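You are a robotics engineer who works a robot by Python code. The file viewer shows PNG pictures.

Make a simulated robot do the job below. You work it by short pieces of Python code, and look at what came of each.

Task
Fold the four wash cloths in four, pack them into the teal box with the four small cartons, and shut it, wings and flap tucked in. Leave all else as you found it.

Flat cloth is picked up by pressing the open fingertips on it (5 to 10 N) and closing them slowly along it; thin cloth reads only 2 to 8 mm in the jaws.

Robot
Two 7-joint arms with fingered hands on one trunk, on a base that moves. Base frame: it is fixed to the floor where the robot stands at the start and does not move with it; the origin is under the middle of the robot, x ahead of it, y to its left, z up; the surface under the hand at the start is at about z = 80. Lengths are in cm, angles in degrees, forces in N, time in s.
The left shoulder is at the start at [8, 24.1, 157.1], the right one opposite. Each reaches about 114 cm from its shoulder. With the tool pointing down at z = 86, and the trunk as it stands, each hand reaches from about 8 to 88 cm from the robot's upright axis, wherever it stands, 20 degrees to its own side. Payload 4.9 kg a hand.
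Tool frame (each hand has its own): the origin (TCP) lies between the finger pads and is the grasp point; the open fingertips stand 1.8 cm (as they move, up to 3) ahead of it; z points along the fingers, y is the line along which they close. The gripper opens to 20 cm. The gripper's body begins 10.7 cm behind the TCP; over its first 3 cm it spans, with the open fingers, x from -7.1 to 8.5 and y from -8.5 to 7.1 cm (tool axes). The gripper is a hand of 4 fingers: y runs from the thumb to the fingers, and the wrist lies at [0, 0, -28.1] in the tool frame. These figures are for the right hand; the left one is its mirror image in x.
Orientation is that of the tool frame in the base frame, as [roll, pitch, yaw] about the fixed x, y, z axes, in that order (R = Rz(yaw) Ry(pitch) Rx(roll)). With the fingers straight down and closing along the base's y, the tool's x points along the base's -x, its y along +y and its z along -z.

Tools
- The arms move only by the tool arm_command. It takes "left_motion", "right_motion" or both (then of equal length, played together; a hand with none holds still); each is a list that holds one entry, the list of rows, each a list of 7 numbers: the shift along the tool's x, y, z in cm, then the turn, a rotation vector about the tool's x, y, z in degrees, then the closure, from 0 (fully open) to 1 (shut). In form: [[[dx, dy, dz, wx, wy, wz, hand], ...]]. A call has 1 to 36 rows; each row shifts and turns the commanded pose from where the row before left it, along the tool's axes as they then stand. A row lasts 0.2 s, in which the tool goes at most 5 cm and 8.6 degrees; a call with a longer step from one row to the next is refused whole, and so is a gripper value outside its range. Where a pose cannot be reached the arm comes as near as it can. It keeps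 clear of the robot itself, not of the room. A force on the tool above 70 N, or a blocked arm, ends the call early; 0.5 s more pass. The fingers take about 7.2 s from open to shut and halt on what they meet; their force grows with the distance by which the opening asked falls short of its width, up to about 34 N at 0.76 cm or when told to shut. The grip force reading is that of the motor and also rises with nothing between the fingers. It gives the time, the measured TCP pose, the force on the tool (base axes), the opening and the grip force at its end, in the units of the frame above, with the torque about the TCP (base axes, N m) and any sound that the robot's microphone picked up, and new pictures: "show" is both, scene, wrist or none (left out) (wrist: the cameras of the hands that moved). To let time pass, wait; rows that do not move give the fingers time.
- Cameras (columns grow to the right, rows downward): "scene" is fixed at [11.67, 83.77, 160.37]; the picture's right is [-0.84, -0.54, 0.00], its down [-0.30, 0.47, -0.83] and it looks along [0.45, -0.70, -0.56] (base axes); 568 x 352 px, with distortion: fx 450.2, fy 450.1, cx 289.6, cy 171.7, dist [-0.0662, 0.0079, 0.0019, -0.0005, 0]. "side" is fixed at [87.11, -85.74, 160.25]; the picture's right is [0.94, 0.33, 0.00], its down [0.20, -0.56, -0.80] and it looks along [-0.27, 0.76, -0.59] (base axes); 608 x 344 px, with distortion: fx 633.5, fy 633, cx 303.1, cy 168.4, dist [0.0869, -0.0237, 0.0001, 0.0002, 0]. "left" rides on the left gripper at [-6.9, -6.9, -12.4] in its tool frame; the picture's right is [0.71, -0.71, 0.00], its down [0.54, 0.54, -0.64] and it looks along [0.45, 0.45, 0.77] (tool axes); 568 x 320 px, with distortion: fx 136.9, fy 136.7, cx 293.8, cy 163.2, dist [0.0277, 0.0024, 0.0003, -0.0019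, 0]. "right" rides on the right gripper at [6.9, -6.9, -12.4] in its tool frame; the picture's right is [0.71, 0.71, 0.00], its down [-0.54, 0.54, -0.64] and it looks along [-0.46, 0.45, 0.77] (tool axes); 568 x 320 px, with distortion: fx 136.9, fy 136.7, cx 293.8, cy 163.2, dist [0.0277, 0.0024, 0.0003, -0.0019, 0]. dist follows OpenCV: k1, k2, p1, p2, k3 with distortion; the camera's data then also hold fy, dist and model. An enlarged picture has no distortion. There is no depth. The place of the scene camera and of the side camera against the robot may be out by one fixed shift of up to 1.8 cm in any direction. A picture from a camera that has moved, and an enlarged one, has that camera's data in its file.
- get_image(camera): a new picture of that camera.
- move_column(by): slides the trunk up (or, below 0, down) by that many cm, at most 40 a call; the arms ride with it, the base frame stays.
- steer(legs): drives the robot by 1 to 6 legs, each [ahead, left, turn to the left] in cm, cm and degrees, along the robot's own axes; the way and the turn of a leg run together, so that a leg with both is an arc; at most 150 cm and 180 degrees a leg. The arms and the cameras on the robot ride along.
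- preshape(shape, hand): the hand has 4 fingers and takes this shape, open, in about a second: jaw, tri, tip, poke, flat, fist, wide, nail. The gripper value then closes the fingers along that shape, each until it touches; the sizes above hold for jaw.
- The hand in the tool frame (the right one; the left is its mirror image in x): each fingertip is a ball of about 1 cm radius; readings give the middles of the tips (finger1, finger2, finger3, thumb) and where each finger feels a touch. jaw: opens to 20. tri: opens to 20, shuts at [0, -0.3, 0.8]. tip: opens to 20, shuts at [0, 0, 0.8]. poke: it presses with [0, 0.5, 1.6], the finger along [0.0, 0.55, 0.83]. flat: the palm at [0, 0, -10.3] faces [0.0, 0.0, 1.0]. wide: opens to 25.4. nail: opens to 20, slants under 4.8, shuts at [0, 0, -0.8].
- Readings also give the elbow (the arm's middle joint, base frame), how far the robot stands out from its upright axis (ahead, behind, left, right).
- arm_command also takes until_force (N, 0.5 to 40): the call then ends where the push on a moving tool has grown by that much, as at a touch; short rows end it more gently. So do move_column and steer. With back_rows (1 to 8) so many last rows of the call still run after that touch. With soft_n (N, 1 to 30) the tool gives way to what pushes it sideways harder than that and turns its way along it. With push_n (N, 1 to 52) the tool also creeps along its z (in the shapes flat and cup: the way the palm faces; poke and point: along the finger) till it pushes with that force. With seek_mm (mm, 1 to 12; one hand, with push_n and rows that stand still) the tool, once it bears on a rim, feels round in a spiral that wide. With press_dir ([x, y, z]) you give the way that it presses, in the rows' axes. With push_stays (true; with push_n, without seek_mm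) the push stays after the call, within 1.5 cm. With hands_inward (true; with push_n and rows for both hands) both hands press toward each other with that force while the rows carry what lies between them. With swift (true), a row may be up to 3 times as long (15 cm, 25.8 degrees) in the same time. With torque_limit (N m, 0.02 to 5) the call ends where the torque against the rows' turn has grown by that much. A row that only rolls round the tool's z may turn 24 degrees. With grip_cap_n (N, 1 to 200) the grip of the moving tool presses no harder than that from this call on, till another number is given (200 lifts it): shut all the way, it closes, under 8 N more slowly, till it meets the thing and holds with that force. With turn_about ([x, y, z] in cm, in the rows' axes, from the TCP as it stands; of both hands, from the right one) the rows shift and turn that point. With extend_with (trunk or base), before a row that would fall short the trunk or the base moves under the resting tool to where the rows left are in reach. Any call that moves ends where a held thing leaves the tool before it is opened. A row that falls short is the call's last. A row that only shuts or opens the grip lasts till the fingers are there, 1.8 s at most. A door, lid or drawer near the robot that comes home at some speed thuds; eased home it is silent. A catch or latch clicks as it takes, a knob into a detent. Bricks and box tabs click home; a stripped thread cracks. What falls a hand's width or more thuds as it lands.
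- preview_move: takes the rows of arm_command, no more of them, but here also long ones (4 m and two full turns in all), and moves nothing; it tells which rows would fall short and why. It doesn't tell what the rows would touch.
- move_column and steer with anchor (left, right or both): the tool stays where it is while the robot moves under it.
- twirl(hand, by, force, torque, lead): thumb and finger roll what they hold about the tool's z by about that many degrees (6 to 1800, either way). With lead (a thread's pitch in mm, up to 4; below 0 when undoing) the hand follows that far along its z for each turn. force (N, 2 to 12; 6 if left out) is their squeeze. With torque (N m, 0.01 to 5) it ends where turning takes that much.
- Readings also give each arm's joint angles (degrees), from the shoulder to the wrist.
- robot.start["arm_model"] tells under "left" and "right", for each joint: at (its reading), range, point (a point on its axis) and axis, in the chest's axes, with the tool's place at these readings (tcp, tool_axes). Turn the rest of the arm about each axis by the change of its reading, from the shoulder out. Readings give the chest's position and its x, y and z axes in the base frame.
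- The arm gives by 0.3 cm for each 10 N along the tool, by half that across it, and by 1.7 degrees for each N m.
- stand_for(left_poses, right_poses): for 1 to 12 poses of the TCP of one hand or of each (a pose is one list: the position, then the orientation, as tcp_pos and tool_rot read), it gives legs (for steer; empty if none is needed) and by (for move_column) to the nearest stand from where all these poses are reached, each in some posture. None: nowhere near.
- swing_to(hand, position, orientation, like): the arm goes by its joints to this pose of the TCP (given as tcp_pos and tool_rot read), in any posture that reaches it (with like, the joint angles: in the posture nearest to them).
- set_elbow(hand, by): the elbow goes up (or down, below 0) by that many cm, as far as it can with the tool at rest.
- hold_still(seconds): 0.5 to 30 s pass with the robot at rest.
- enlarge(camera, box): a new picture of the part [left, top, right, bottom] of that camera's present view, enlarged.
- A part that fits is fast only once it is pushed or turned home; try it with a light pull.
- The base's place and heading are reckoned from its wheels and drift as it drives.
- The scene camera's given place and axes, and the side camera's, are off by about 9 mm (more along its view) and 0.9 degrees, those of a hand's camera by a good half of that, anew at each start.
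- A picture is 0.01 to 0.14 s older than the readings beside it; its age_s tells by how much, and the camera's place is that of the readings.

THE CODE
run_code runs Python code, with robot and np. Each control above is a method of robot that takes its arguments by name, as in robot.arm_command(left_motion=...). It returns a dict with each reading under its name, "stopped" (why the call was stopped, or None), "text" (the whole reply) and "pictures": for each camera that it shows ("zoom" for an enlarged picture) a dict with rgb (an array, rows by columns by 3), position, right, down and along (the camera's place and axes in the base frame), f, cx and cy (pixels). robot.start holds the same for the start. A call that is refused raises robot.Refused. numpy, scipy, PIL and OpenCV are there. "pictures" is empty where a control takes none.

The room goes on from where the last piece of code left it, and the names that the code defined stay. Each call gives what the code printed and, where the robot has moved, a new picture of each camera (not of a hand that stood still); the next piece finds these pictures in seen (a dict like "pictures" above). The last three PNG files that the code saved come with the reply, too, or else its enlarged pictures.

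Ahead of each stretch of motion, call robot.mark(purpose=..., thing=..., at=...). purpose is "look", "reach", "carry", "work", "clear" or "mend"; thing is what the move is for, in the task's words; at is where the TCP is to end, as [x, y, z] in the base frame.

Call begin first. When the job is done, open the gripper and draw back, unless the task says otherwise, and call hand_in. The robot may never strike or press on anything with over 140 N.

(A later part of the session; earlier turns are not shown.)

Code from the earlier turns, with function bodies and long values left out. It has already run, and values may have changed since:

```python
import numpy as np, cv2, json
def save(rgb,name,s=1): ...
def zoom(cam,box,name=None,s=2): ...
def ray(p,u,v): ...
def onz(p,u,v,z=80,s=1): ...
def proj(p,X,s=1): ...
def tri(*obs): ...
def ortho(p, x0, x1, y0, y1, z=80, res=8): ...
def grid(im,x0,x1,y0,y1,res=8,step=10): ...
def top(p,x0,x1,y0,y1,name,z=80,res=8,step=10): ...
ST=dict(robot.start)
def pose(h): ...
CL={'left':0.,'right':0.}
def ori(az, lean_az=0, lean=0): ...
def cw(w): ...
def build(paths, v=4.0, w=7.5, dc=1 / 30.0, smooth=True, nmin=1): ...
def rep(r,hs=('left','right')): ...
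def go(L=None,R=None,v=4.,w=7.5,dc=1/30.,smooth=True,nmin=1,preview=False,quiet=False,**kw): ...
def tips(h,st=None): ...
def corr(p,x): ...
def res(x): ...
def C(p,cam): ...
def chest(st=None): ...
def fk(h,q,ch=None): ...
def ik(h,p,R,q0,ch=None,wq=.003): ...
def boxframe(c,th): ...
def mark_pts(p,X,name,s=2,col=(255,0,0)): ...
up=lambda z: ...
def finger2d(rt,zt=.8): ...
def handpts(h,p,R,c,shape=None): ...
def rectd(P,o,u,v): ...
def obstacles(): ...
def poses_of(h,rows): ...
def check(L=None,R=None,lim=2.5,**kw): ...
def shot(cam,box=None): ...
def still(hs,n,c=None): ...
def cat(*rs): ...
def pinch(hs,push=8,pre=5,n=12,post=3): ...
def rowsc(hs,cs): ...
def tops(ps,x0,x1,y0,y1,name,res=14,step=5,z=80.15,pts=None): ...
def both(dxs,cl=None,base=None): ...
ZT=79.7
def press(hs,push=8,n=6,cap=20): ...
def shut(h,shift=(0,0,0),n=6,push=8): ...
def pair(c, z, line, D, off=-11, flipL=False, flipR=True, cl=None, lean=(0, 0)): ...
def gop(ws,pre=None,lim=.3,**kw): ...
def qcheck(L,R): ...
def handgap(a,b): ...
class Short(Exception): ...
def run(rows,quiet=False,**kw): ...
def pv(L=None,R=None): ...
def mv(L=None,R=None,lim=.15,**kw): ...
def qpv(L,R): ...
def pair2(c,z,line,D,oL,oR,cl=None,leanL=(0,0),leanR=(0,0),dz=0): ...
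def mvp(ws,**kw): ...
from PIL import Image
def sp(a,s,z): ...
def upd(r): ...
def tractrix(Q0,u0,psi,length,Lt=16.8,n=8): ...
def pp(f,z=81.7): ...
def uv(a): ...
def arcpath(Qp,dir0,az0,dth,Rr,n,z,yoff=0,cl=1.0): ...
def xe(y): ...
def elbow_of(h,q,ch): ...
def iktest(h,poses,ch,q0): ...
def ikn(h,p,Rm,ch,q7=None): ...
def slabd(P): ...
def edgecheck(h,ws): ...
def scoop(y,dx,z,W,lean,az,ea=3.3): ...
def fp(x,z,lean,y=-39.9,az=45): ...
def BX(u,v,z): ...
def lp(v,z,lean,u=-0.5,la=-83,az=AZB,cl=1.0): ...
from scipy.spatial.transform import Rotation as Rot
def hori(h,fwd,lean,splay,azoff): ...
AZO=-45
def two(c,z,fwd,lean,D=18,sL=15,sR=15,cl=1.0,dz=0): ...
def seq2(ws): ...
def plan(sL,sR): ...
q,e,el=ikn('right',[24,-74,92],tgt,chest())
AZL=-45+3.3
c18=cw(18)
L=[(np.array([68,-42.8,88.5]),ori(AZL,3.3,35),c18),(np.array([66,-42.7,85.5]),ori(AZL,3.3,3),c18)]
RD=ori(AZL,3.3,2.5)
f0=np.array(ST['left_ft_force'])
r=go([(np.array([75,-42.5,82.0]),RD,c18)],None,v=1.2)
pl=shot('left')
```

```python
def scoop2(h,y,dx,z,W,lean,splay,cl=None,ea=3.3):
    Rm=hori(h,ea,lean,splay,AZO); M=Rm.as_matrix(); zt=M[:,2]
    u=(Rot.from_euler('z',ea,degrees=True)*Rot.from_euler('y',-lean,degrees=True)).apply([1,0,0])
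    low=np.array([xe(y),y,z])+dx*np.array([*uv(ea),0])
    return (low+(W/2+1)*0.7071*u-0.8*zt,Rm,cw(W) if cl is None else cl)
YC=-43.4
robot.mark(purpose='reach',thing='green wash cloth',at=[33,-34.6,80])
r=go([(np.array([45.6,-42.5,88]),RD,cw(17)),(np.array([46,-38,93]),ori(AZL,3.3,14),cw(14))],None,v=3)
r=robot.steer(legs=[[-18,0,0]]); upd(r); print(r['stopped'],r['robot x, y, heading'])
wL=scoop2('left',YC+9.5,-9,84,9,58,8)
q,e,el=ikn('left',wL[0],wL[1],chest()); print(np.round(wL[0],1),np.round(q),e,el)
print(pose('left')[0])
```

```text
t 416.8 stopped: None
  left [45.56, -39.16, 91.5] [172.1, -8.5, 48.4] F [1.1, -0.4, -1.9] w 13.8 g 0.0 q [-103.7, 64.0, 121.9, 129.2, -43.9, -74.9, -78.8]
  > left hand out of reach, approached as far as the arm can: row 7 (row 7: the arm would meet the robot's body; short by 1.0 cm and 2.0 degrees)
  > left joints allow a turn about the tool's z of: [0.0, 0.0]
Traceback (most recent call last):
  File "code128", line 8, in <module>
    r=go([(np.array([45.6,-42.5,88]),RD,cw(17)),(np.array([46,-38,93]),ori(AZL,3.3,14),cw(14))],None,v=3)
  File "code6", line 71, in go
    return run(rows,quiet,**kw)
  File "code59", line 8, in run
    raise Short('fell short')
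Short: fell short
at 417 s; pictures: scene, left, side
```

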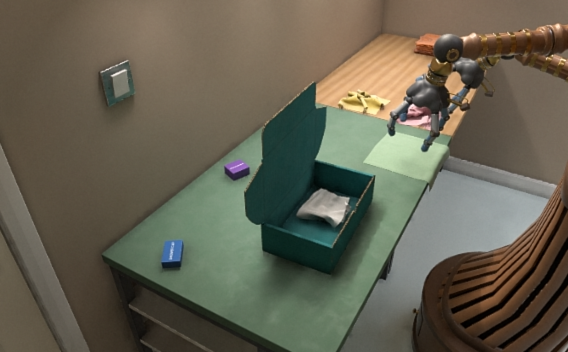

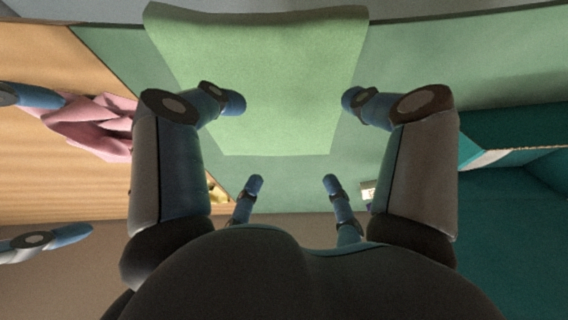

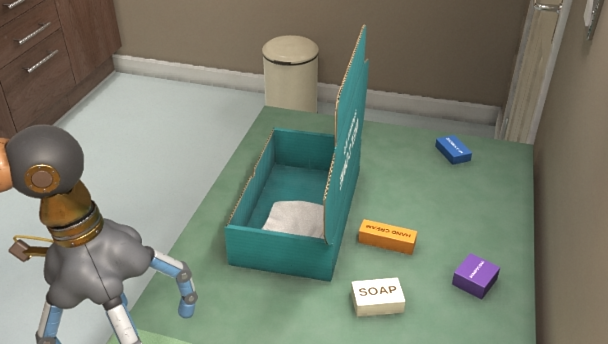

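```python
print(ST['left_elbow'])
r=robot.steer(legs=[[-18,0,0]]); upd(r); print(r['stopped'],r['robot x, y, heading'])
r=robot.set_elbow(hand='left',by=-45); upd(r); rep(r,['left']); print(r['stopped'],ST['left_elbow'])
```

```text
[4.7, -60.6, 125.4]
None [-15.36, -46.08, 0.5]
Traceback (most recent call last):
  File "code129", line 3, in <module>
    r=robot.set_elbow(hand='left',by=-45); upd(r); rep(r,['left']); print(r['stopped'],ST['left_elbow'])
Refused: -45 is not a number from -40 to 40
at 420 s; pictures: scene, right, left, side
```

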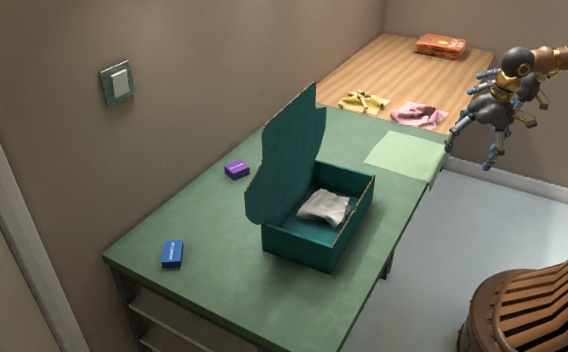

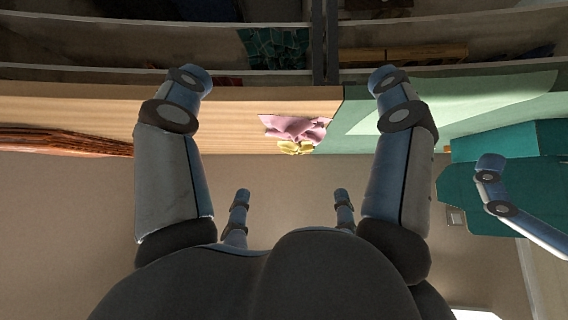

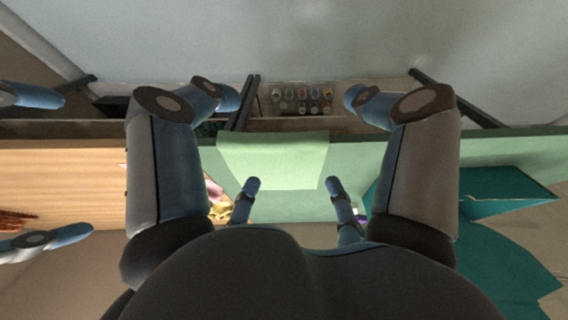

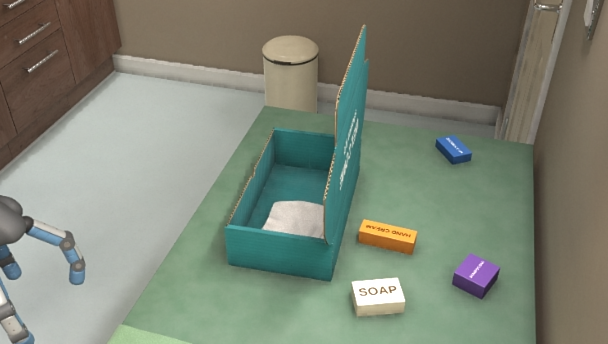

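```python
q0=np.array(ST['left_joint angles']); ch=chest(); print(q0, ST['left_elbow'], ch[0])
def swingcheck(h,q0,q1,ch):
    for t in np.linspace(0,1,6):
        q=q0+(q1-q0)*t; o=fk(h,q,ch); p=o[0]; Rm=o[1] if isinstance(o[1],Rot) else Rot.from_matrix(o[1])
        P=np.array(handpts(h,np.array(p),Rm,CL[h])); print('  ',round(t,1),np.round(p),'elbow',np.round(elbow_of(h,q,ch)),'slab',round(float(slabd(P).min()),1),'maxy',round(P[:,1].max()))
for p,lean in [([27,-33,93],45),([30,-33,100],30)]:
    tg=hori('left',3.3,lean,8,AZO); q,e,el=ikn('left',p,tg,ch); print(p,np.round(q),e)
    swingcheck('left',q0,q,ch)
```

```text
[-103.8   64.   122.   129.2  -43.6  -74.7  -78.7] [-13.4, -60.9, 125.4] [-15.56 -46.32 147.  ]
[27, -33, 93] [  3. -40. -15. 138.  -9. -54. -38.] 0.002961458130542493
   0.0 [ 27. -39.  92.] elbow [-14. -61. 125.] slab 11.9 maxy -33
   0.2 [ 50. -20. 111.] elbow [  0. -52. 114.] slab 24.6 maxy -14
   0.4 [ 55. -11. 126.] elbow [  4. -36. 106.] slab 37.3 maxy -5
   0.6 [ 54. -12. 123.] elbow [ -3. -23. 102.] slab 33.6 maxy -5
   0.8 [ 44. -18. 106.] elbow [-18. -18. 103.] slab 18.1 maxy -11
   1.0 [ 27. -33.  93.] elbow [-34. -25. 110.] slab 14.0 maxy -26
[30, -33, 100] [ -1. -20. -14. 144.  -5. -94. -33.] 0.0018751948114203976
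   0.0 [ 27. -39.  92.] elbow [-14. -61. 125.] slab 11.9 maxy -33
   0.2 [ 48. -25. 110.] elbow [ -0. -54. 116.] slab 24.4 maxy -18
   0.4 [ 54. -17. 124.] elbow [  6. -42. 109.] slab 37.2 maxy -11
   0.6 [ 52. -18. 124.] elbow [  4. -29. 104.] slab 36.9 maxy -12
   0.8 [ 45. -23. 112.] elbow [ -6. -22. 102.] slab 25.9 maxy -17
   1.0 [ 30. -33. 100.] elbow [-19. -23. 104.] slab 18.3 maxy -26
at 420 s; pictures: none, as the robot has not moved
```

```python
tg=hori('left',3.3,42,8,AZO); p=[27,-35,94]
q,e,el=ikn('left',p,tg,ch)
r=robot.swing_to(hand='left',position=p,orientation=list(tg.as_euler('xyz',degrees=True)),like=list(map(float,q))); upd(r); rep(r,['left']); print(ST['left_elbow'])
def sc2(dx,z,W,lean,D=17.5,sL=4,sR=4,cl=None,yc=None):
    yc=YC if yc is None else yc
    return (scoop2('left',yc+D/2,dx,z,W,lean,sL,cl),scoop2('right',yc-D/2,dx,z,W,lean,sR,cl))
def pvl(ws):
    Ls,Rs=seq2(ws); out={}
    for h,W in (('left',Ls),('right',Rs)):
        p,Rm=pose(h); rows=[]
        for p1,R1,c in W:
            rows.append([*map(float,Rm.inv().apply(p1-p)),*map(float,(Rm.inv()*R1).as_rotvec(degrees=True)),float(c)]); p,Rm=p1,R1
        out[h+'_motion']=[rows]
    r=robot.preview_move(**out); return r['text']
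S=[sc2(-7,75.0,9,72),sc2(-0.6,75.0,9,75),sc2(-1.45,80.5,4,70)]
for sL,sR in [(5,5),(10,20),(12,28)]:
    print(sL,sR,pvl(S+plan(sL,sR)[2:]))
```

```text
Traceback (most recent call last):
  File "code131", line 3, in <module>
    r=robot.swing_to(hand='left',position=p,orientation=list(tg.as_euler('xyz',degrees=True)),like=list(map(float,q))); upd(r); rep(r,['left']); print(ST['left_elbow'])
Refused: it found no way there; nothing moved
at 420 s; pictures: scene, side
```

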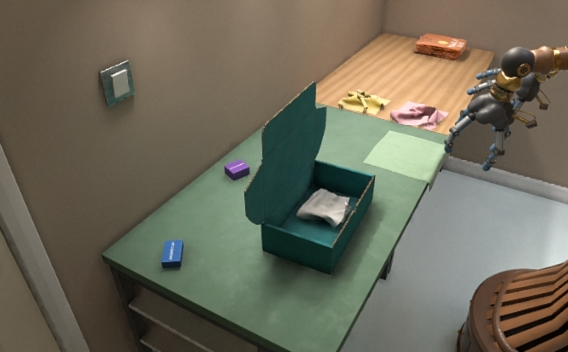

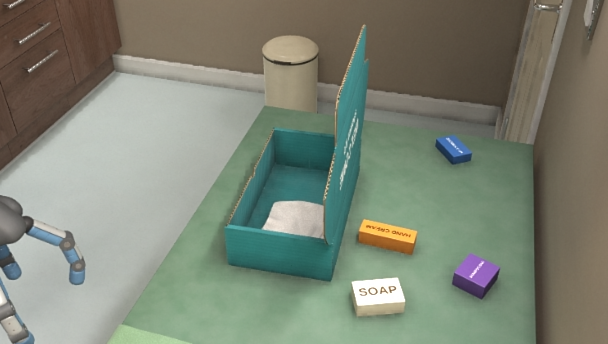

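```python
robot.mark(purpose='mend',thing='left arm posture, for the green wash cloth',at=[52,-34,95])
mv([(np.array([52,-34,95]),ori(AZL,3.3,20),cw(10))],None,v=4)
print(ST['left_elbow'])
r=robot.set_elbow(hand='left',by=-40); upd(r); rep(r,['left']); print(r['stopped'],ST['left_elbow'])
```

```text
near (of 14 ): {}
t 421.6 stopped: None
  left [52.08, -33.96, 94.94] [165.9, -14.0, 49.8] F [-0.8, 0.3, -1.3] w 9.69 g 0.2 q [-72.4, 61.7, 102.3, 107.5, -47.4, -72.0, -83.3]
  > left joints allow a turn about the tool's z of: [130.0, -300.0]
[8.2, -57.7, 125.1]
t 425.1 stopped: None
  left [52.1, -33.9, 94.83] [165.8, -14.1, 50.0] F [3.1, 0.5, -1.0] w 10.03 g 0.1 q [-36.9, 13.8, 25.9, 107.4, -10.9, -99.9, -35.4]
  > left hand out of reach, approached as far as the arm can: row 1
None [4.8, -28.9, 104.5]
at 425 s; pictures: scene, left, side
```

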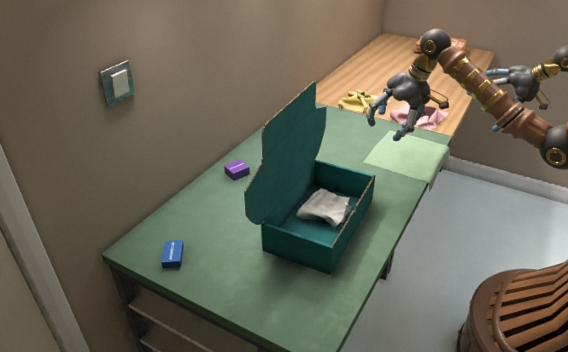

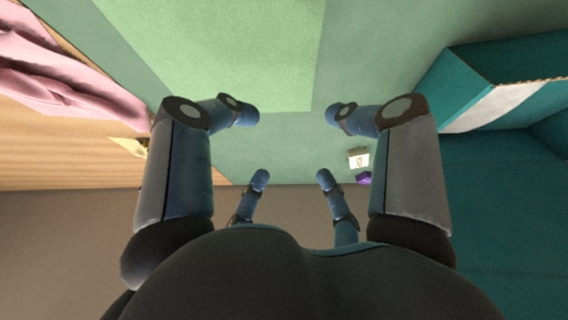

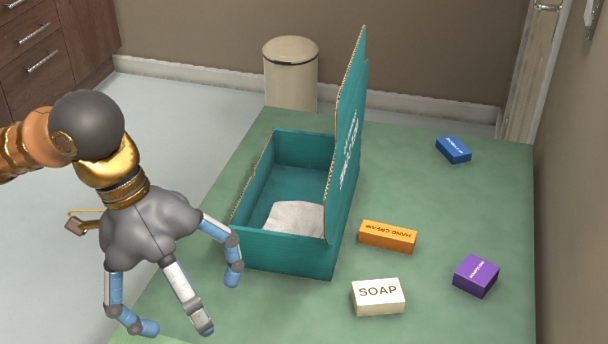

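```python
def sc2(dx,z,W,lean,D=17.5,sL=4,sR=4,cl=None,yc=None):
    yc=YC if yc is None else yc
    return (scoop2('left',yc+D/2,dx,z,W,lean,sL,cl),scoop2('right',yc-D/2,dx,z,W,lean,sR,cl))
def pvl(ws):
    Ls,Rs=seq2(ws); out={}
    for h,W in (('left',Ls),('right',Rs)):
        p,Rm=pose(h); rows=[]
        for p1,R1,c in W:
            rows.append([*map(float,Rm.inv().apply(p1-p)),*map(float,(Rm.inv()*R1).as_rotvec(degrees=True)),float(c)]); p,Rm=p1,R1
        out[h+'_motion']=[rows]
    r=robot.preview_move(**out); return r['text']
S=[sc2(-7,84.0,9,55,D=20),sc2(-5,75.0,9,72),sc2(-0.6,75.0,9,75),sc2(-1.45,80.5,4,70)]
for sL,sR in [(5,5),(10,20),(12,28)]:
    try: print(sL,sR,pvl(S+plan(sL,sR)[2:]))
    except Exception as e: print('err',e)
```

```text
5 5 left hand would fall short: row 6, 7 (row 6: the arm would meet the other arm; short by 1.5 cm and 4.0 degrees; another posture of the arm reaches the last pose; with extend_with the robot looks for a place from which the rows are in reach)
right hand would fall short: row 6, 7 (row 6: the arm would meet the other arm; short by 0.5 cm and 2.0 degrees; another posture of the arm reaches the last pose; with extend_with the robot looks for a place from which the rows are in reach)
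left fingertips at the last pose, as now bent (base frame): [[50.0, -40.0, 85.5], [50.3, -47.6, 81.9], [58.8, -46.8, 81.2], [58.3, -39.2, 84.9]]
right fingertips at the last pose, as now bent (base frame): [[43.9, -37.1, 87.3], [44.7, -51.0, 80.4], [29.2, -51.3, 79.2], [28.4, -37.3, 86.0]]
10 20 left hand would fall short: row 7 (row 7: the arm would meet the other arm; short by 6.0 cm and 27.0 degrees; another posture of the arm reaches the last pose; with extend_with the robot looks for a place from which the rows are in reach)
right hand would fall short: row 7 (row 7: the arm would meet the other arm; short by 1.3 cm and 19.0 degrees; another posture of the arm reaches the last pose; with extend_with the robot looks for a place from which the rows are in reach)
left fingertips at the last pose, as now bent (base frame): [[50.0, -40.1, 85.9], [50.3, -47.7, 82.2], [58.6, -46.6, 80.9], [58.2, -39.0, 84.6]]
right fingertips at the last pose, as now bent (base frame): [[43.7, -38.0, 89.1], [44.5, -51.9, 82.2], [29.8, -50.4, 77.5], [29.0, -36.4, 84.3]]
12 28 left hand would fall short: row 7 (row 7: the arm would meet the other arm; short by 2.6 cm and 11.0 degrees; another posture of the arm reaches the last pose; with extend_with the robot looks for a place from which the rows are in reach)
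right hand would fall short: row 7 (row 7: the arm would meet the other arm; short by 1.3 cm and 19.0 degrees; another posture of the arm reaches the last pose; with extend_with the robot looks for a place from which the rows are in reach)
left fingertips at the last pose, as now bent (base frame): [[50.0, -40.2, 86.0], [50.3, -47.8, 82.4], [58.6, -46.6, 80.8], [58.2, -39.0, 84.5]]
right fingertips at the last pose, as now bent (base frame): [[43.4, -38.5, 90.0], [44.2, -52.4, 83.1], [30.3, -49.9, 76.6], [29.6, -36.0, 83.4]]
at 425 s; pictures: scene, side
```

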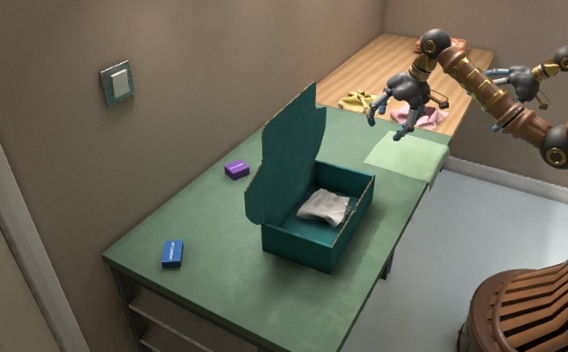

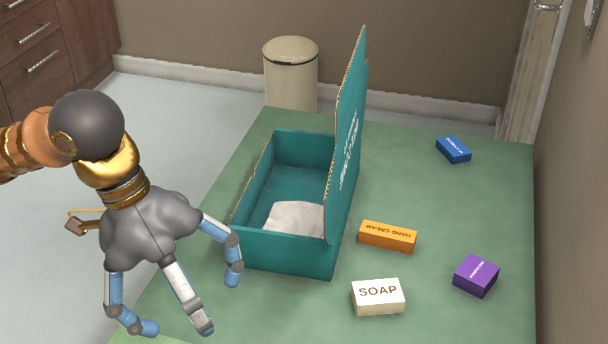

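```python
def short(t): return ' / '.join(l[:150] for l in t.split('\n') if 'short' in l or 'reach' in l) or 'ok'
def plan2(sL,sR,zt,l1,l2,l3,c1,c2,c3):
    return [two((40,-43),96,3,38,18,sL,sR),two(c1,zt,-15,l1,18,sL,sR),two(c2,zt,-40,l2,18,sL,sR),two(c2,zt,-65,l2,18,sL,sR),two(c3,102,-87,l3,18,sL,sR),two((45.3,-40),97,-87,l3,18,sL,sR),two((45,-34),92,-87,10,18,sL,sR),two((45.3,-40),88,-87,-10,18,sL,sR),two((45.5,-44),84,-87,-26,18,sL,sR)]
for sL,sR in [(5,15),(0,25),(8,30)]:
  for args in [(103,35,30,15,(44,-44),(46,-46),(45.5,-46)),(103,35,35,25,(44,-44),(46,-44),(45.5,-46)),(103,35,30,15,(46,-40),(48,-40),(45.5,-44))]:
    print(sL,sR,args,short(pvl(S+plan2(sL,sR,*args))))
```

```text
5 15 (103, 35, 30, 15, (44, -44), (46, -46), (45.5, -46)) left hand would fall short: row 9 (row 9: the arm would meet the other arm; short by 1.4 cm and 11.0 degrees; another posture of the arm reaches the l / right hand would fall short: row 9 (row 9: the arm would meet the other arm; short by 1.5 cm and 11.0 degrees; another posture of the arm reaches the 
5 15 (103, 35, 35, 25, (44, -44), (46, -44), (45.5, -46)) every row is in reach
5 15 (103, 35, 30, 15, (46, -40), (48, -40), (45.5, -44)) left hand would fall short: row 9 (row 9: the arm would meet the other arm; short by 5.7 cm and 20.0 degrees; another posture of the arm reaches the l / right hand would fall short: row 9 (row 9: the arm would meet the other arm; short by 2.2 cm and 16.0 degrees; another posture of the arm reaches the 
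0 25 (103, 35, 30, 15, (44, -44), (46, -46), (45.5, -46)) left hand would fall short: row 9 (row 9: the arm would meet the other arm; short by 0.5 cm and 4.0 degrees; another posture of the arm reaches the la / right hand would fall short: row 9 (row 9: the arm would meet the other arm; short by 0.5 cm and 4.0 degrees; another posture of the arm reaches the l
0 25 (103, 35, 35, 25, (44, -44), (46, -44), (45.5, -46)) left hand would fall short: row 12 (row 12: the arm would meet the other arm; short by 6.2 cm and 17.0 degrees; another posture of the arm reaches the / right hand would fall short: row 9, 10, 11 (row 9: the arm would meet the other arm; short by 0.4 cm and 5.0 degrees; another posture of the arm reach
0 25 (103, 35, 30, 15, (46, -40), (48, -40), (45.5, -44)) left hand would fall short: row 9 (row 9: the arm would meet the other arm; short by 3.0 cm and 11.0 degrees; another posture of the arm reaches the l / right hand would fall short: row 9 (row 9: the arm would meet the other arm; short by 1.4 cm and 11.0 degrees; another posture of the arm reaches the 
8 30 (103, 35, 30, 15, (44, -44), (46, -46), (45.5, -46)) every row is in reach
8 30 (103, 35, 35, 25, (44, -44), (46, -44), (45.5, -46)) every row is in reach
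8 30 (103, 35, 30, 15, (46, -40), (48, -40), (45.5, -44)) every row is in reach
at 425 s; pictures: scene, side
```

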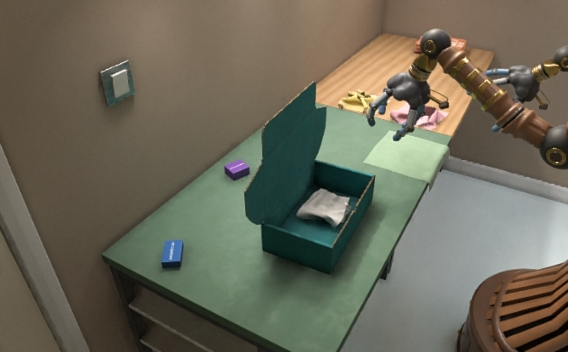

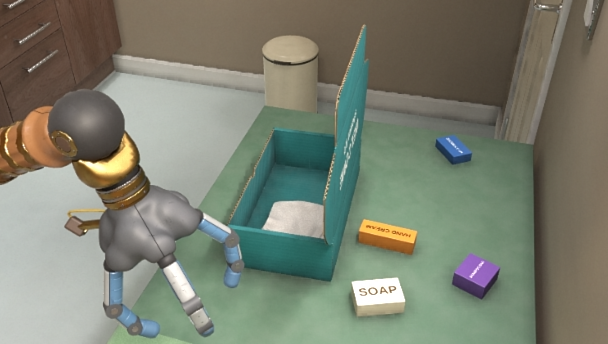

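```python
robot.mark(purpose='reach',thing='green wash cloth',at=[33,-34.6,79])
w0=((np.array([38,-33,93]),hori('left',3.3,40,6,AZO),cw(9)),(np.array([29,-64,90]),hori('right',3.3,50,4,AZO),cw(14)))
ws=[w0,sc2(-8,82.0,9,60,D=20),sc2(-6,75.0,9,73)]
Ls,Rs=seq2(ws); print(edgecheck('left',Ls),edgecheck('right',Rs)); print(check(Ls,Rs)); assert pv(Ls,Rs)
r=go(Ls,Rs,v=3.5,w=8)
print(ST['left_elbow'],ST['right_elbow'])
pl=shot('left'); pr=shot('right')
Image.fromarray(np.vstack([pl['rgb'],pr['rgb']])).resize((1136,1280),Image.LANCZOS).save('both.png')
zs=zoom('scene',[390,130,490,205],'zs.png')
```

```text
[(8.6, [35.6, -29.3, 89.6]), (6.9, [29.0, -30.0, 81.9]), (3.1, [33.4, -31.0, 82.4])] [(12.5, [26.6, -69.7, 84.9]), (7.0, [30.7, -57.7, 81.9]), (3.2, [34.9, -56.2, 82.4])]
near (of 18 ): {('left', 'table'): (-8.9, 17), ('right', 'table'): (-8.9, 17)}
-8.9
t 433.4 stopped: None
  left [31.43, -35.07, 79.0] [112.9, -41.1, 73.6] F [4.1, 2.8, -0.7] w 9.01 g 0.0 q [-33.1, -30.8, -5.2, 98.8, -94.0, -35.4, 60.5]
  right [32.55, -52.58, 78.94] [113.0, 41.5, 113.1] F [-4.3, -2.3, 1.8] w 8.91 g 0.1 q [-46.9, -28.7, 0.3, 97.8, -88.8, -37.7, 58.5]
  > left joints allow a turn about the tool's z of: [240.0, -110.0]
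  > right joints allow a turn about the tool's z of: [110.0, -230.0]
[-24.3, -11.8, 106.5] [-19.4, -83.2, 105.8]
at 433 s; pictures: scene, right, left, side, both.png, zs.png
```

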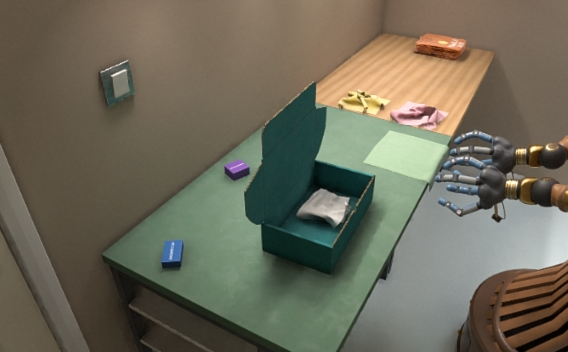

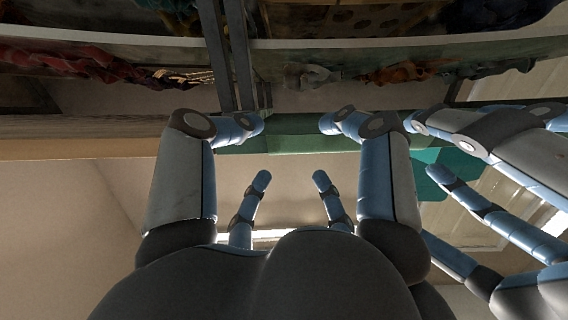

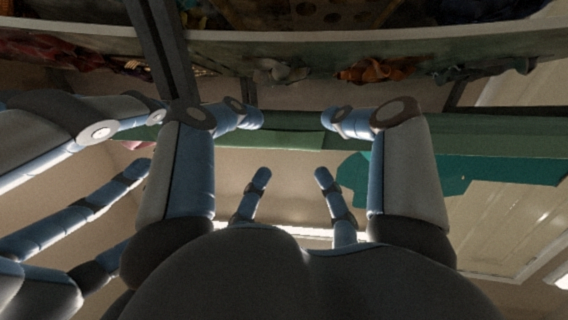

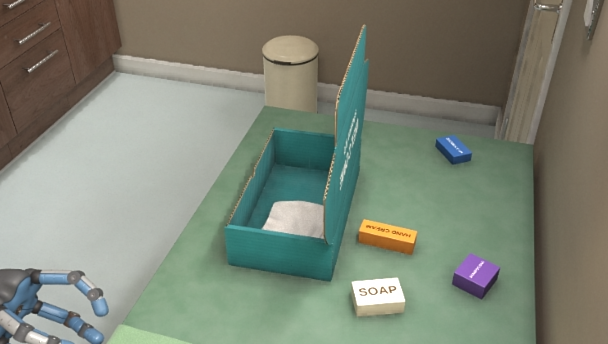

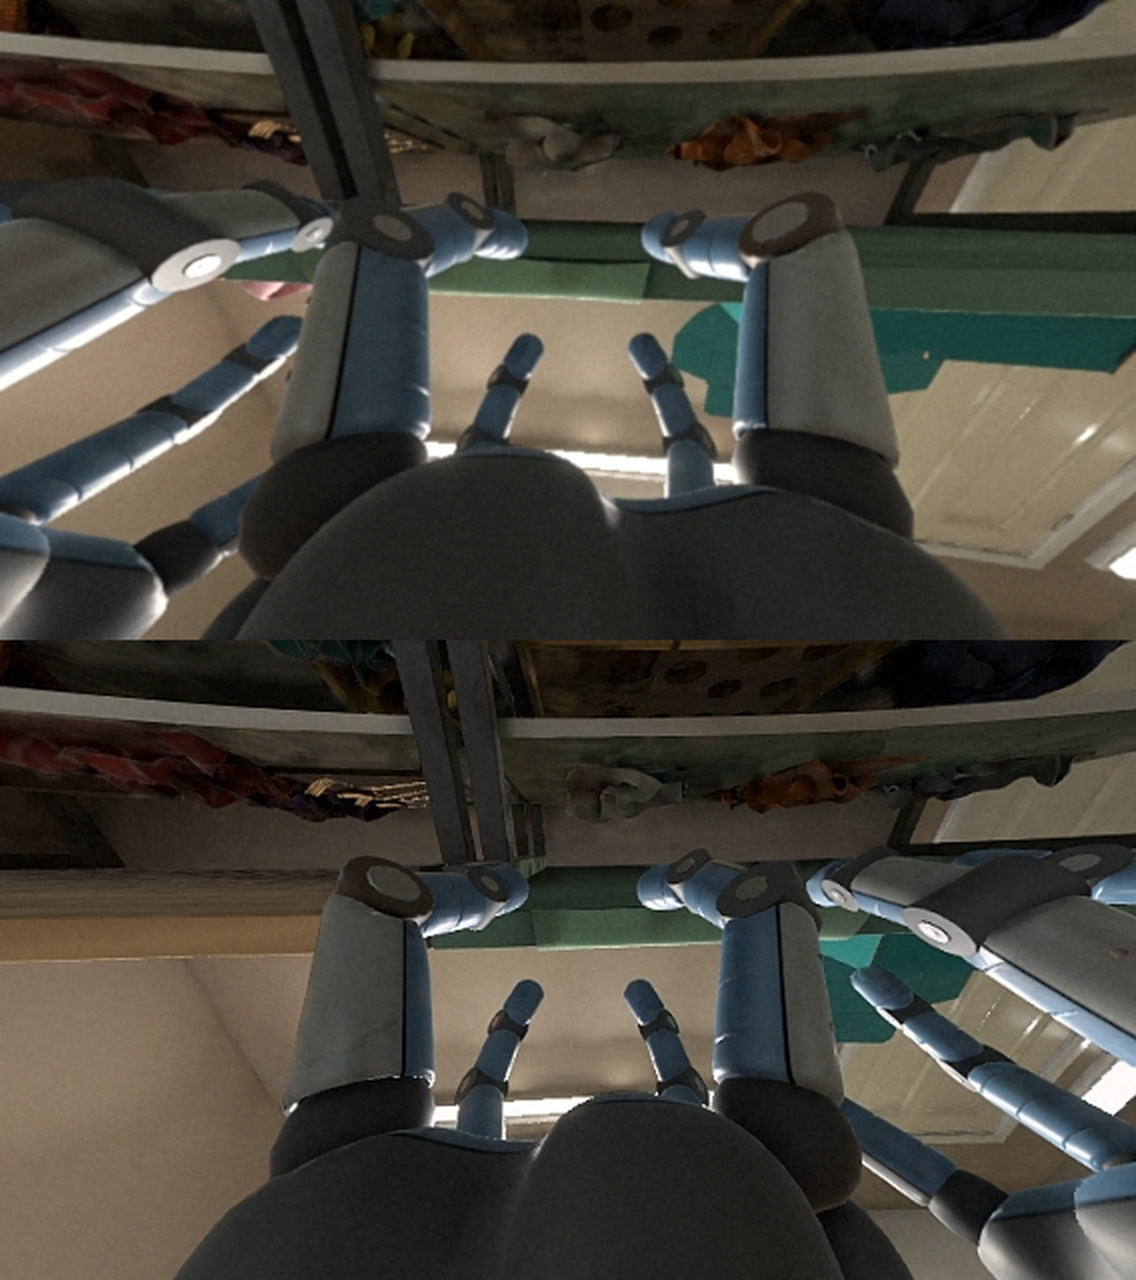

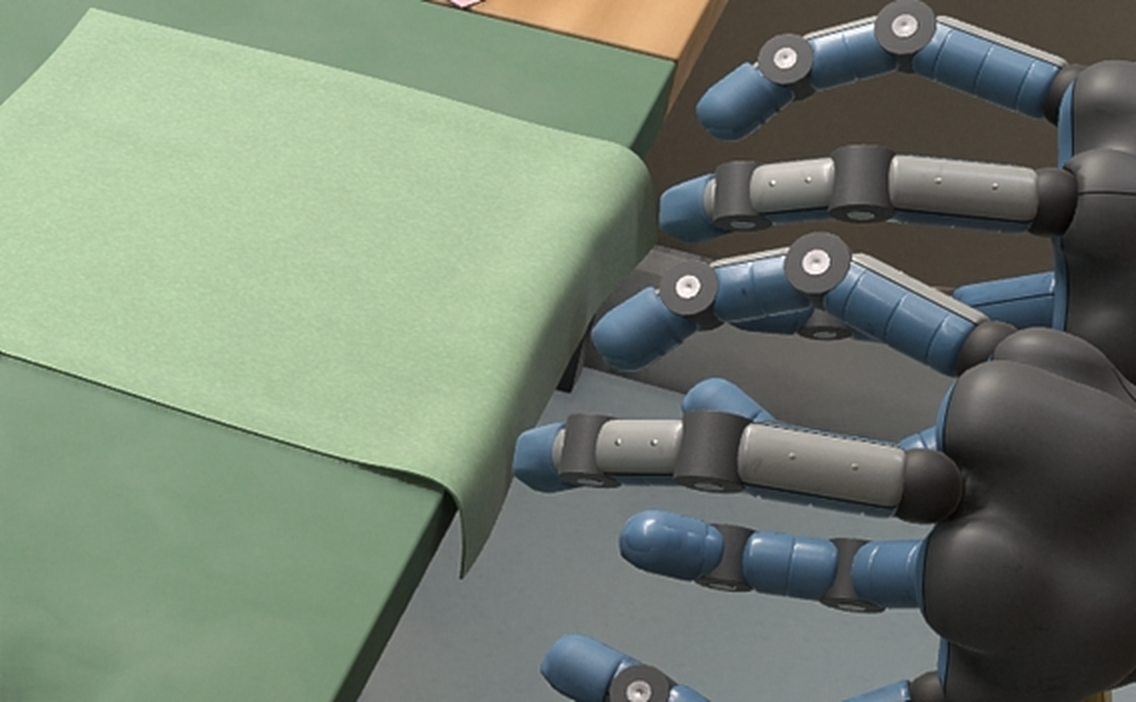

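```python
zl=zoom('left',[150,80,370,180],'zl.png'); zr=zoom('right',[200,80,420,180],'zr.png')
cs=C(zs,'scene')
print('cornerL',tri((pl,648,262,2),(cs,462,577,2)))
print('leg',tri((pl,397,195,2),(pr,500,218,2)), tri((pl,367,65,2),(pr,492,80,2)))
for xx in (35,36,36.5,37): 
    for p_,uv_ in ((pl,(648,262)),(pr,(533,270))):
        o,d=p_['position'],ray(p_,uv_[0]/2,uv_[1]/2)
        d=d[-1] if isinstance(d,tuple) else d
        print(xx,np.round(np.array(o)+d*(xx-o[0])/d[0],1),end=' ')
    print()
for uvv in [(672,60),(640,150),(445,490),(335,700)]: print('edge scene',np.round(onz(cs,*uvv,ZT,2),1), round(xe(onz(cs,*uvv,ZT,2)[1]),1))
print([np.round(proj(cs,t,2)) for t in tips('left')],[np.round(proj(cs,t,2)) for t in tips('right')])
```

```text
cornerL (array([ 35.65, -31.28,  76.78]), [0.4079819177745801, 0.40798191777459664])
leg (array([ 57.58, -60.69,  73.17]), [0.8469556369714257, 0.8469556369714596]) (array([ 56.  , -59.26,  60.38]), [0.37202468100529584, 0.37202468100525654])
35 [ 35.  -31.1  76.4] 35 [ 35.  -55.5  76.6] 
36 [ 36.  -30.9  76.5] 36 [ 36.  -55.6  76.8] 
36.5 [ 36.5 -30.8  76.6] 36.5 [ 36.5 -55.6  76.9] 
37 [ 37.  -30.7  76.7] 37 [ 37.  -55.7  77. ] 
edge scene [ 39.1 -64.9  79.7] 38.9
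edge scene [ 38.1 -57.5  79.7] 38.5
edge scene [ 37.  -32.3  79.7] 37.0
edge scene [ 36.1 -19.6  79.7] 36.2
[array([[655., 555.]]), array([[632., 360.]]), array([[557., 477.]]), array([[581., 677.]])] [array([[717., 417.]]), array([[696., 225.]]), array([[731., 129.]]), array([[751., 315.]])]
at 433 s; pictures: zl.png, zr.png
```

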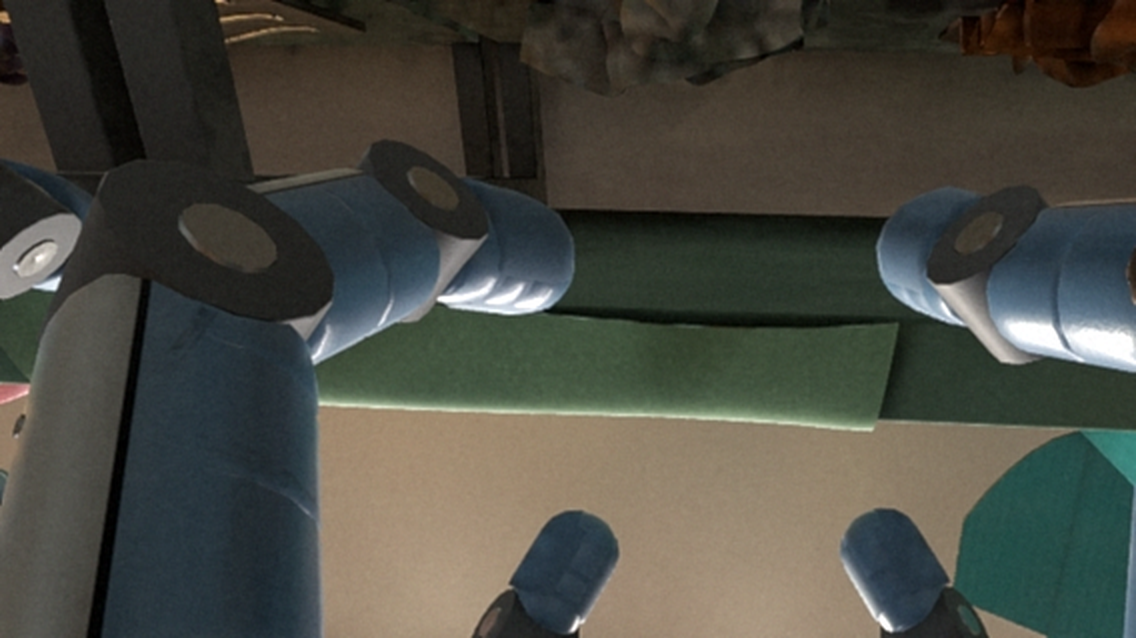

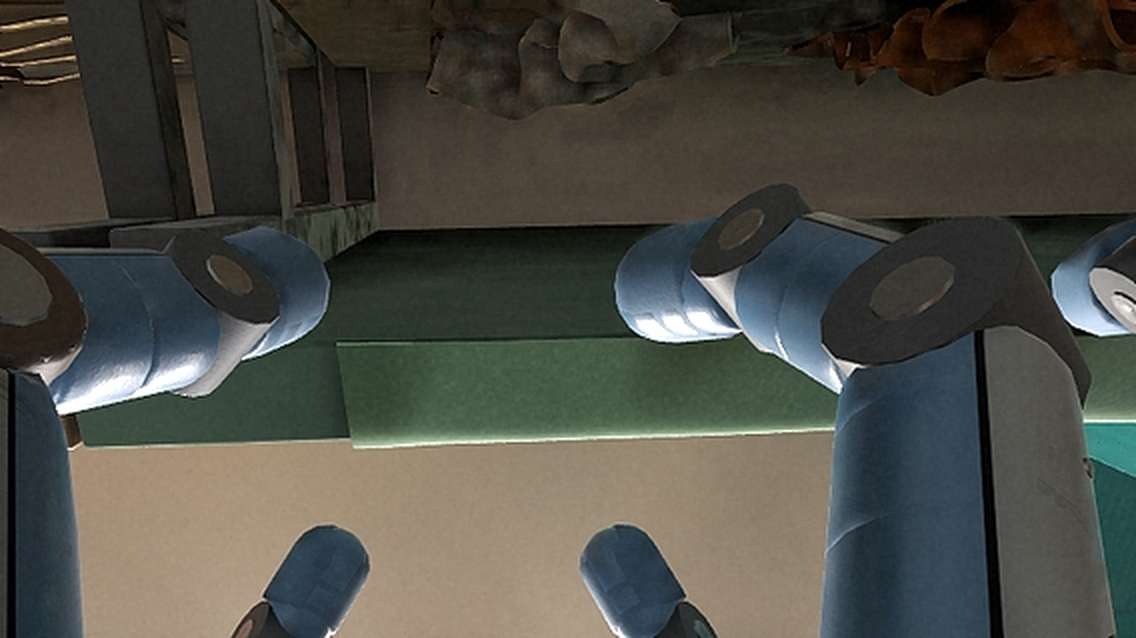

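```python
robot.mark(purpose='work',thing='green wash cloth',at=[36,-34.6,80.5])
ws=[sc2(-4.5,77.5,7.5,78,sL=0,sR=0),sc2(-2.4,79.2,7.5,80,sL=0,sR=0)]
r=go(*seq2(ws),v=2)
f0={h:np.array(ST[h+'_ft_force']) for h in ('left','right')}
r=go(*seq2([sc2(-0.6,79.2,7.5,80,sL=0,sR=0)]),v=0.2,until_force=5)
for h in ('left','right'):
    T=tips(h); lo=T[np.argsort(T[:,2])[:2]]; print(h,np.round(lo,2),np.round(lo[:,0]-xe(lo[:,1]),2),np.round(np.array(ST[h+'_ft_force'])-f0[h],1),ST.get(h+'_touch'))
```

```text
t 434.9 stopped: None
  left [34.49, -34.82, 82.65] [104.0, -44.3, 83.5] F [4.0, 2.6, -2.2] w 7.55 g 0.1 q [-33.3, -27.6, -5.4, 97.6, -100.3, -41.6, 63.7]
  right [35.53, -52.35, 82.61] [103.8, 44.0, 103.1] F [-4.4, -1.6, 0.8] w 7.48 g 0.2 q [-46.9, -25.5, 0.4, 96.5, -95.9, -43.2, 62.7]
  > left joints allow a turn about the tool's z of: [230.0, -110.0]
  > right joints allow a turn about the tool's z of: [110.0, -250.0]
t 436.9 stopped: stopped in row 7 (left hand): the force on the tool changed by as much as was asked; the commanded pose now lies on the row's line, as far along as the tool got
  left [35.26, -34.87, 82.64] [104.1, -44.3, 83.5] F [4.2, 2.1, -0.6] w 7.65 g 0.0 q [-33.2, -26.8, -5.1, 97.2, -99.7, -41.0, 63.2]
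  right [36.37, -52.22, 82.6] [103.8, 44.0, 103.2] F [-5.8, -2.3, 3.1] w 7.45 g 0.1 q [-46.8, -24.8, 1.1, 96.0, -95.6, -42.2, 62.3]
  > left joints allow a turn about the tool's z of: [250.0, -110.0]
  > right joints allow a turn about the tool's z of: [110.0, -250.0]
  > stopped in row 7 (left hand): the force on the tool changed by as much as was asked; the commanded pose now lies on the row's line, as far along as the tool got
left [[ 35.26 -31.61  79.23]
 [ 35.68 -38.17  79.25]] [-1.65 -1.63] [ 0.2 -0.5  1.6] None
right [[ 36.82 -55.51  79.15]
 [ 36.36 -48.94  79.25]] [-1.53 -1.6 ] [-1.4 -0.7  2.3] None
at 437 s; pictures: scene, right, left, side
```

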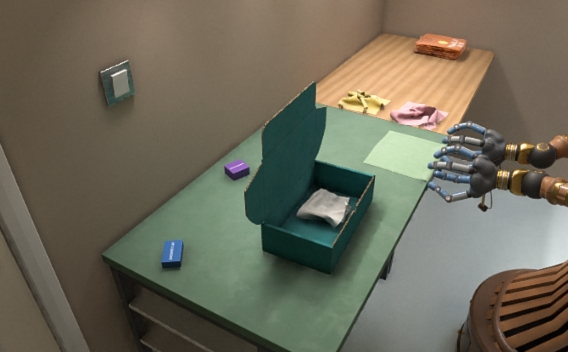

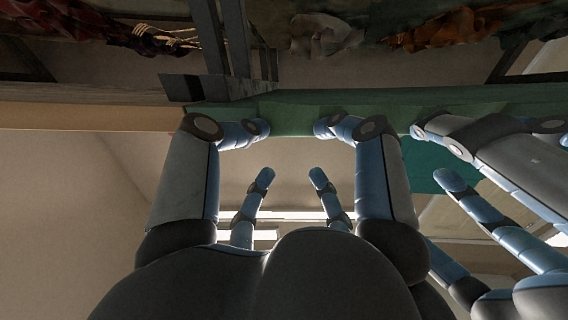

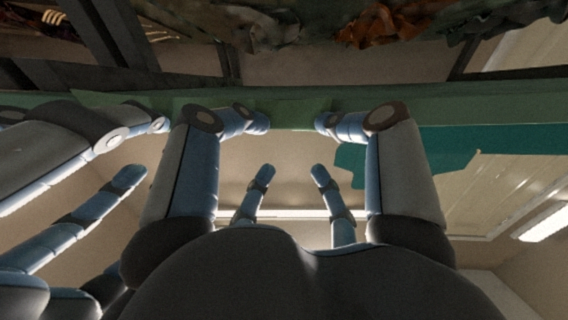

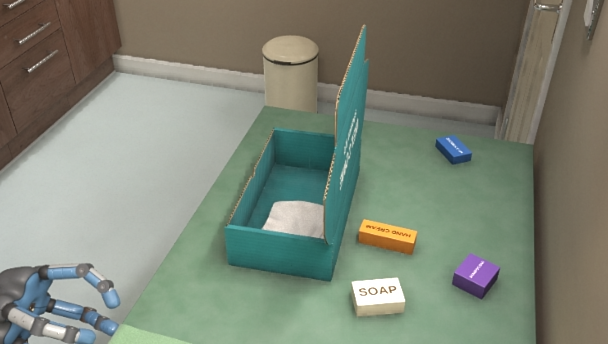

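```python
XE0=36.6
def xe(y): return XE0-0.06*(y+33)
r=go(*seq2([sc2(-1.05,79.2,7.5,80,sL=0,sR=0)]),v=0.2)
r=go(*seq2([sc2(-1.05,76.8,7.5,80,sL=0,sR=0)]),v=0.5)
r=go(*seq2([sc2(-3.2,76.0,7.5,80,sL=2,sR=2),sc2(-4.5,72.8,8.5,80,sL=3,sR=3)]),v=1.5)
zl=zoom('left',[150,80,370,200],'zl.png'); zr=zoom('right',[200,80,420,200],'zr.png')
zs=zoom('scene',[360,120,480,210],'zs.png')
```

```text
t 437.6 stopped: None
  left [35.26, -34.74, 82.63] [104.0, -43.8, 83.6] F [0.5, 1.0, -0.7] w 7.55 g 0.1 q [-33.2, -26.9, -4.9, 97.2, -99.7, -40.9, 63.7]
  right [36.39, -52.23, 82.7] [104.7, 44.1, 103.5] F [-7.9, -2.1, 1.8] w 7.45 g 0.0 q [-46.3, -24.7, 0.8, 96.6, -94.1, -42.1, 60.5]
  > right_touch: [[4.69, 0.62, 2.05], -, -, -]
  > left joints allow a turn about the tool's z of: [250.0, -110.0]
  > right joints allow a turn about the tool's z of: [110.0, -230.0]
t 439.3 stopped: None
  left [35.28, -34.67, 80.38] [104.3, -44.1, 83.3] F [3.0, 1.2, -1.3] w 7.58 g 0.1 q [-34.2, -25.6, -4.3, 93.2, -101.8, -41.7, 67.1]
  right [36.46, -52.22, 80.38] [103.9, 44.2, 103.2] F [-9.8, -1.7, 6.2] w 7.45 g 0.0 q [-47.6, -23.3, 1.6, 91.7, -98.2, -42.9, 66.1]
  > right_touch: [[4.45, 0.53, 1.8], -, -, -]
  > left joints allow a turn about the tool's z of: [240.0, -100.0]
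  > right joints allow a turn about the tool's z of: [100.0, -260.0]
t 440.9 stopped: None
  left [32.44, -34.82, 76.48] [103.2, -43.9, 80.6] F [4.1, 3.1, -0.1] w 8.36 g 0.1 q [-39.5, -26.3, -2.7, 86.8, -109.6, -44.0, 78.4]
  right [33.32, -52.45, 76.44] [103.0, 43.8, 105.0] F [-3.7, -1.9, 1.3] w 8.47 g 0.1 q [-51.3, -24.2, 1.4, 85.5, -105.3, -45.8, 76.7]
  > left joints allow a turn about the tool's z of: [220.0, -90.0]
  > right joints allow a turn about the tool's z of: [90.0, -270.0]
at 441 s; pictures: scene, right, left, side, zl.png, zr.png, zs.png
```

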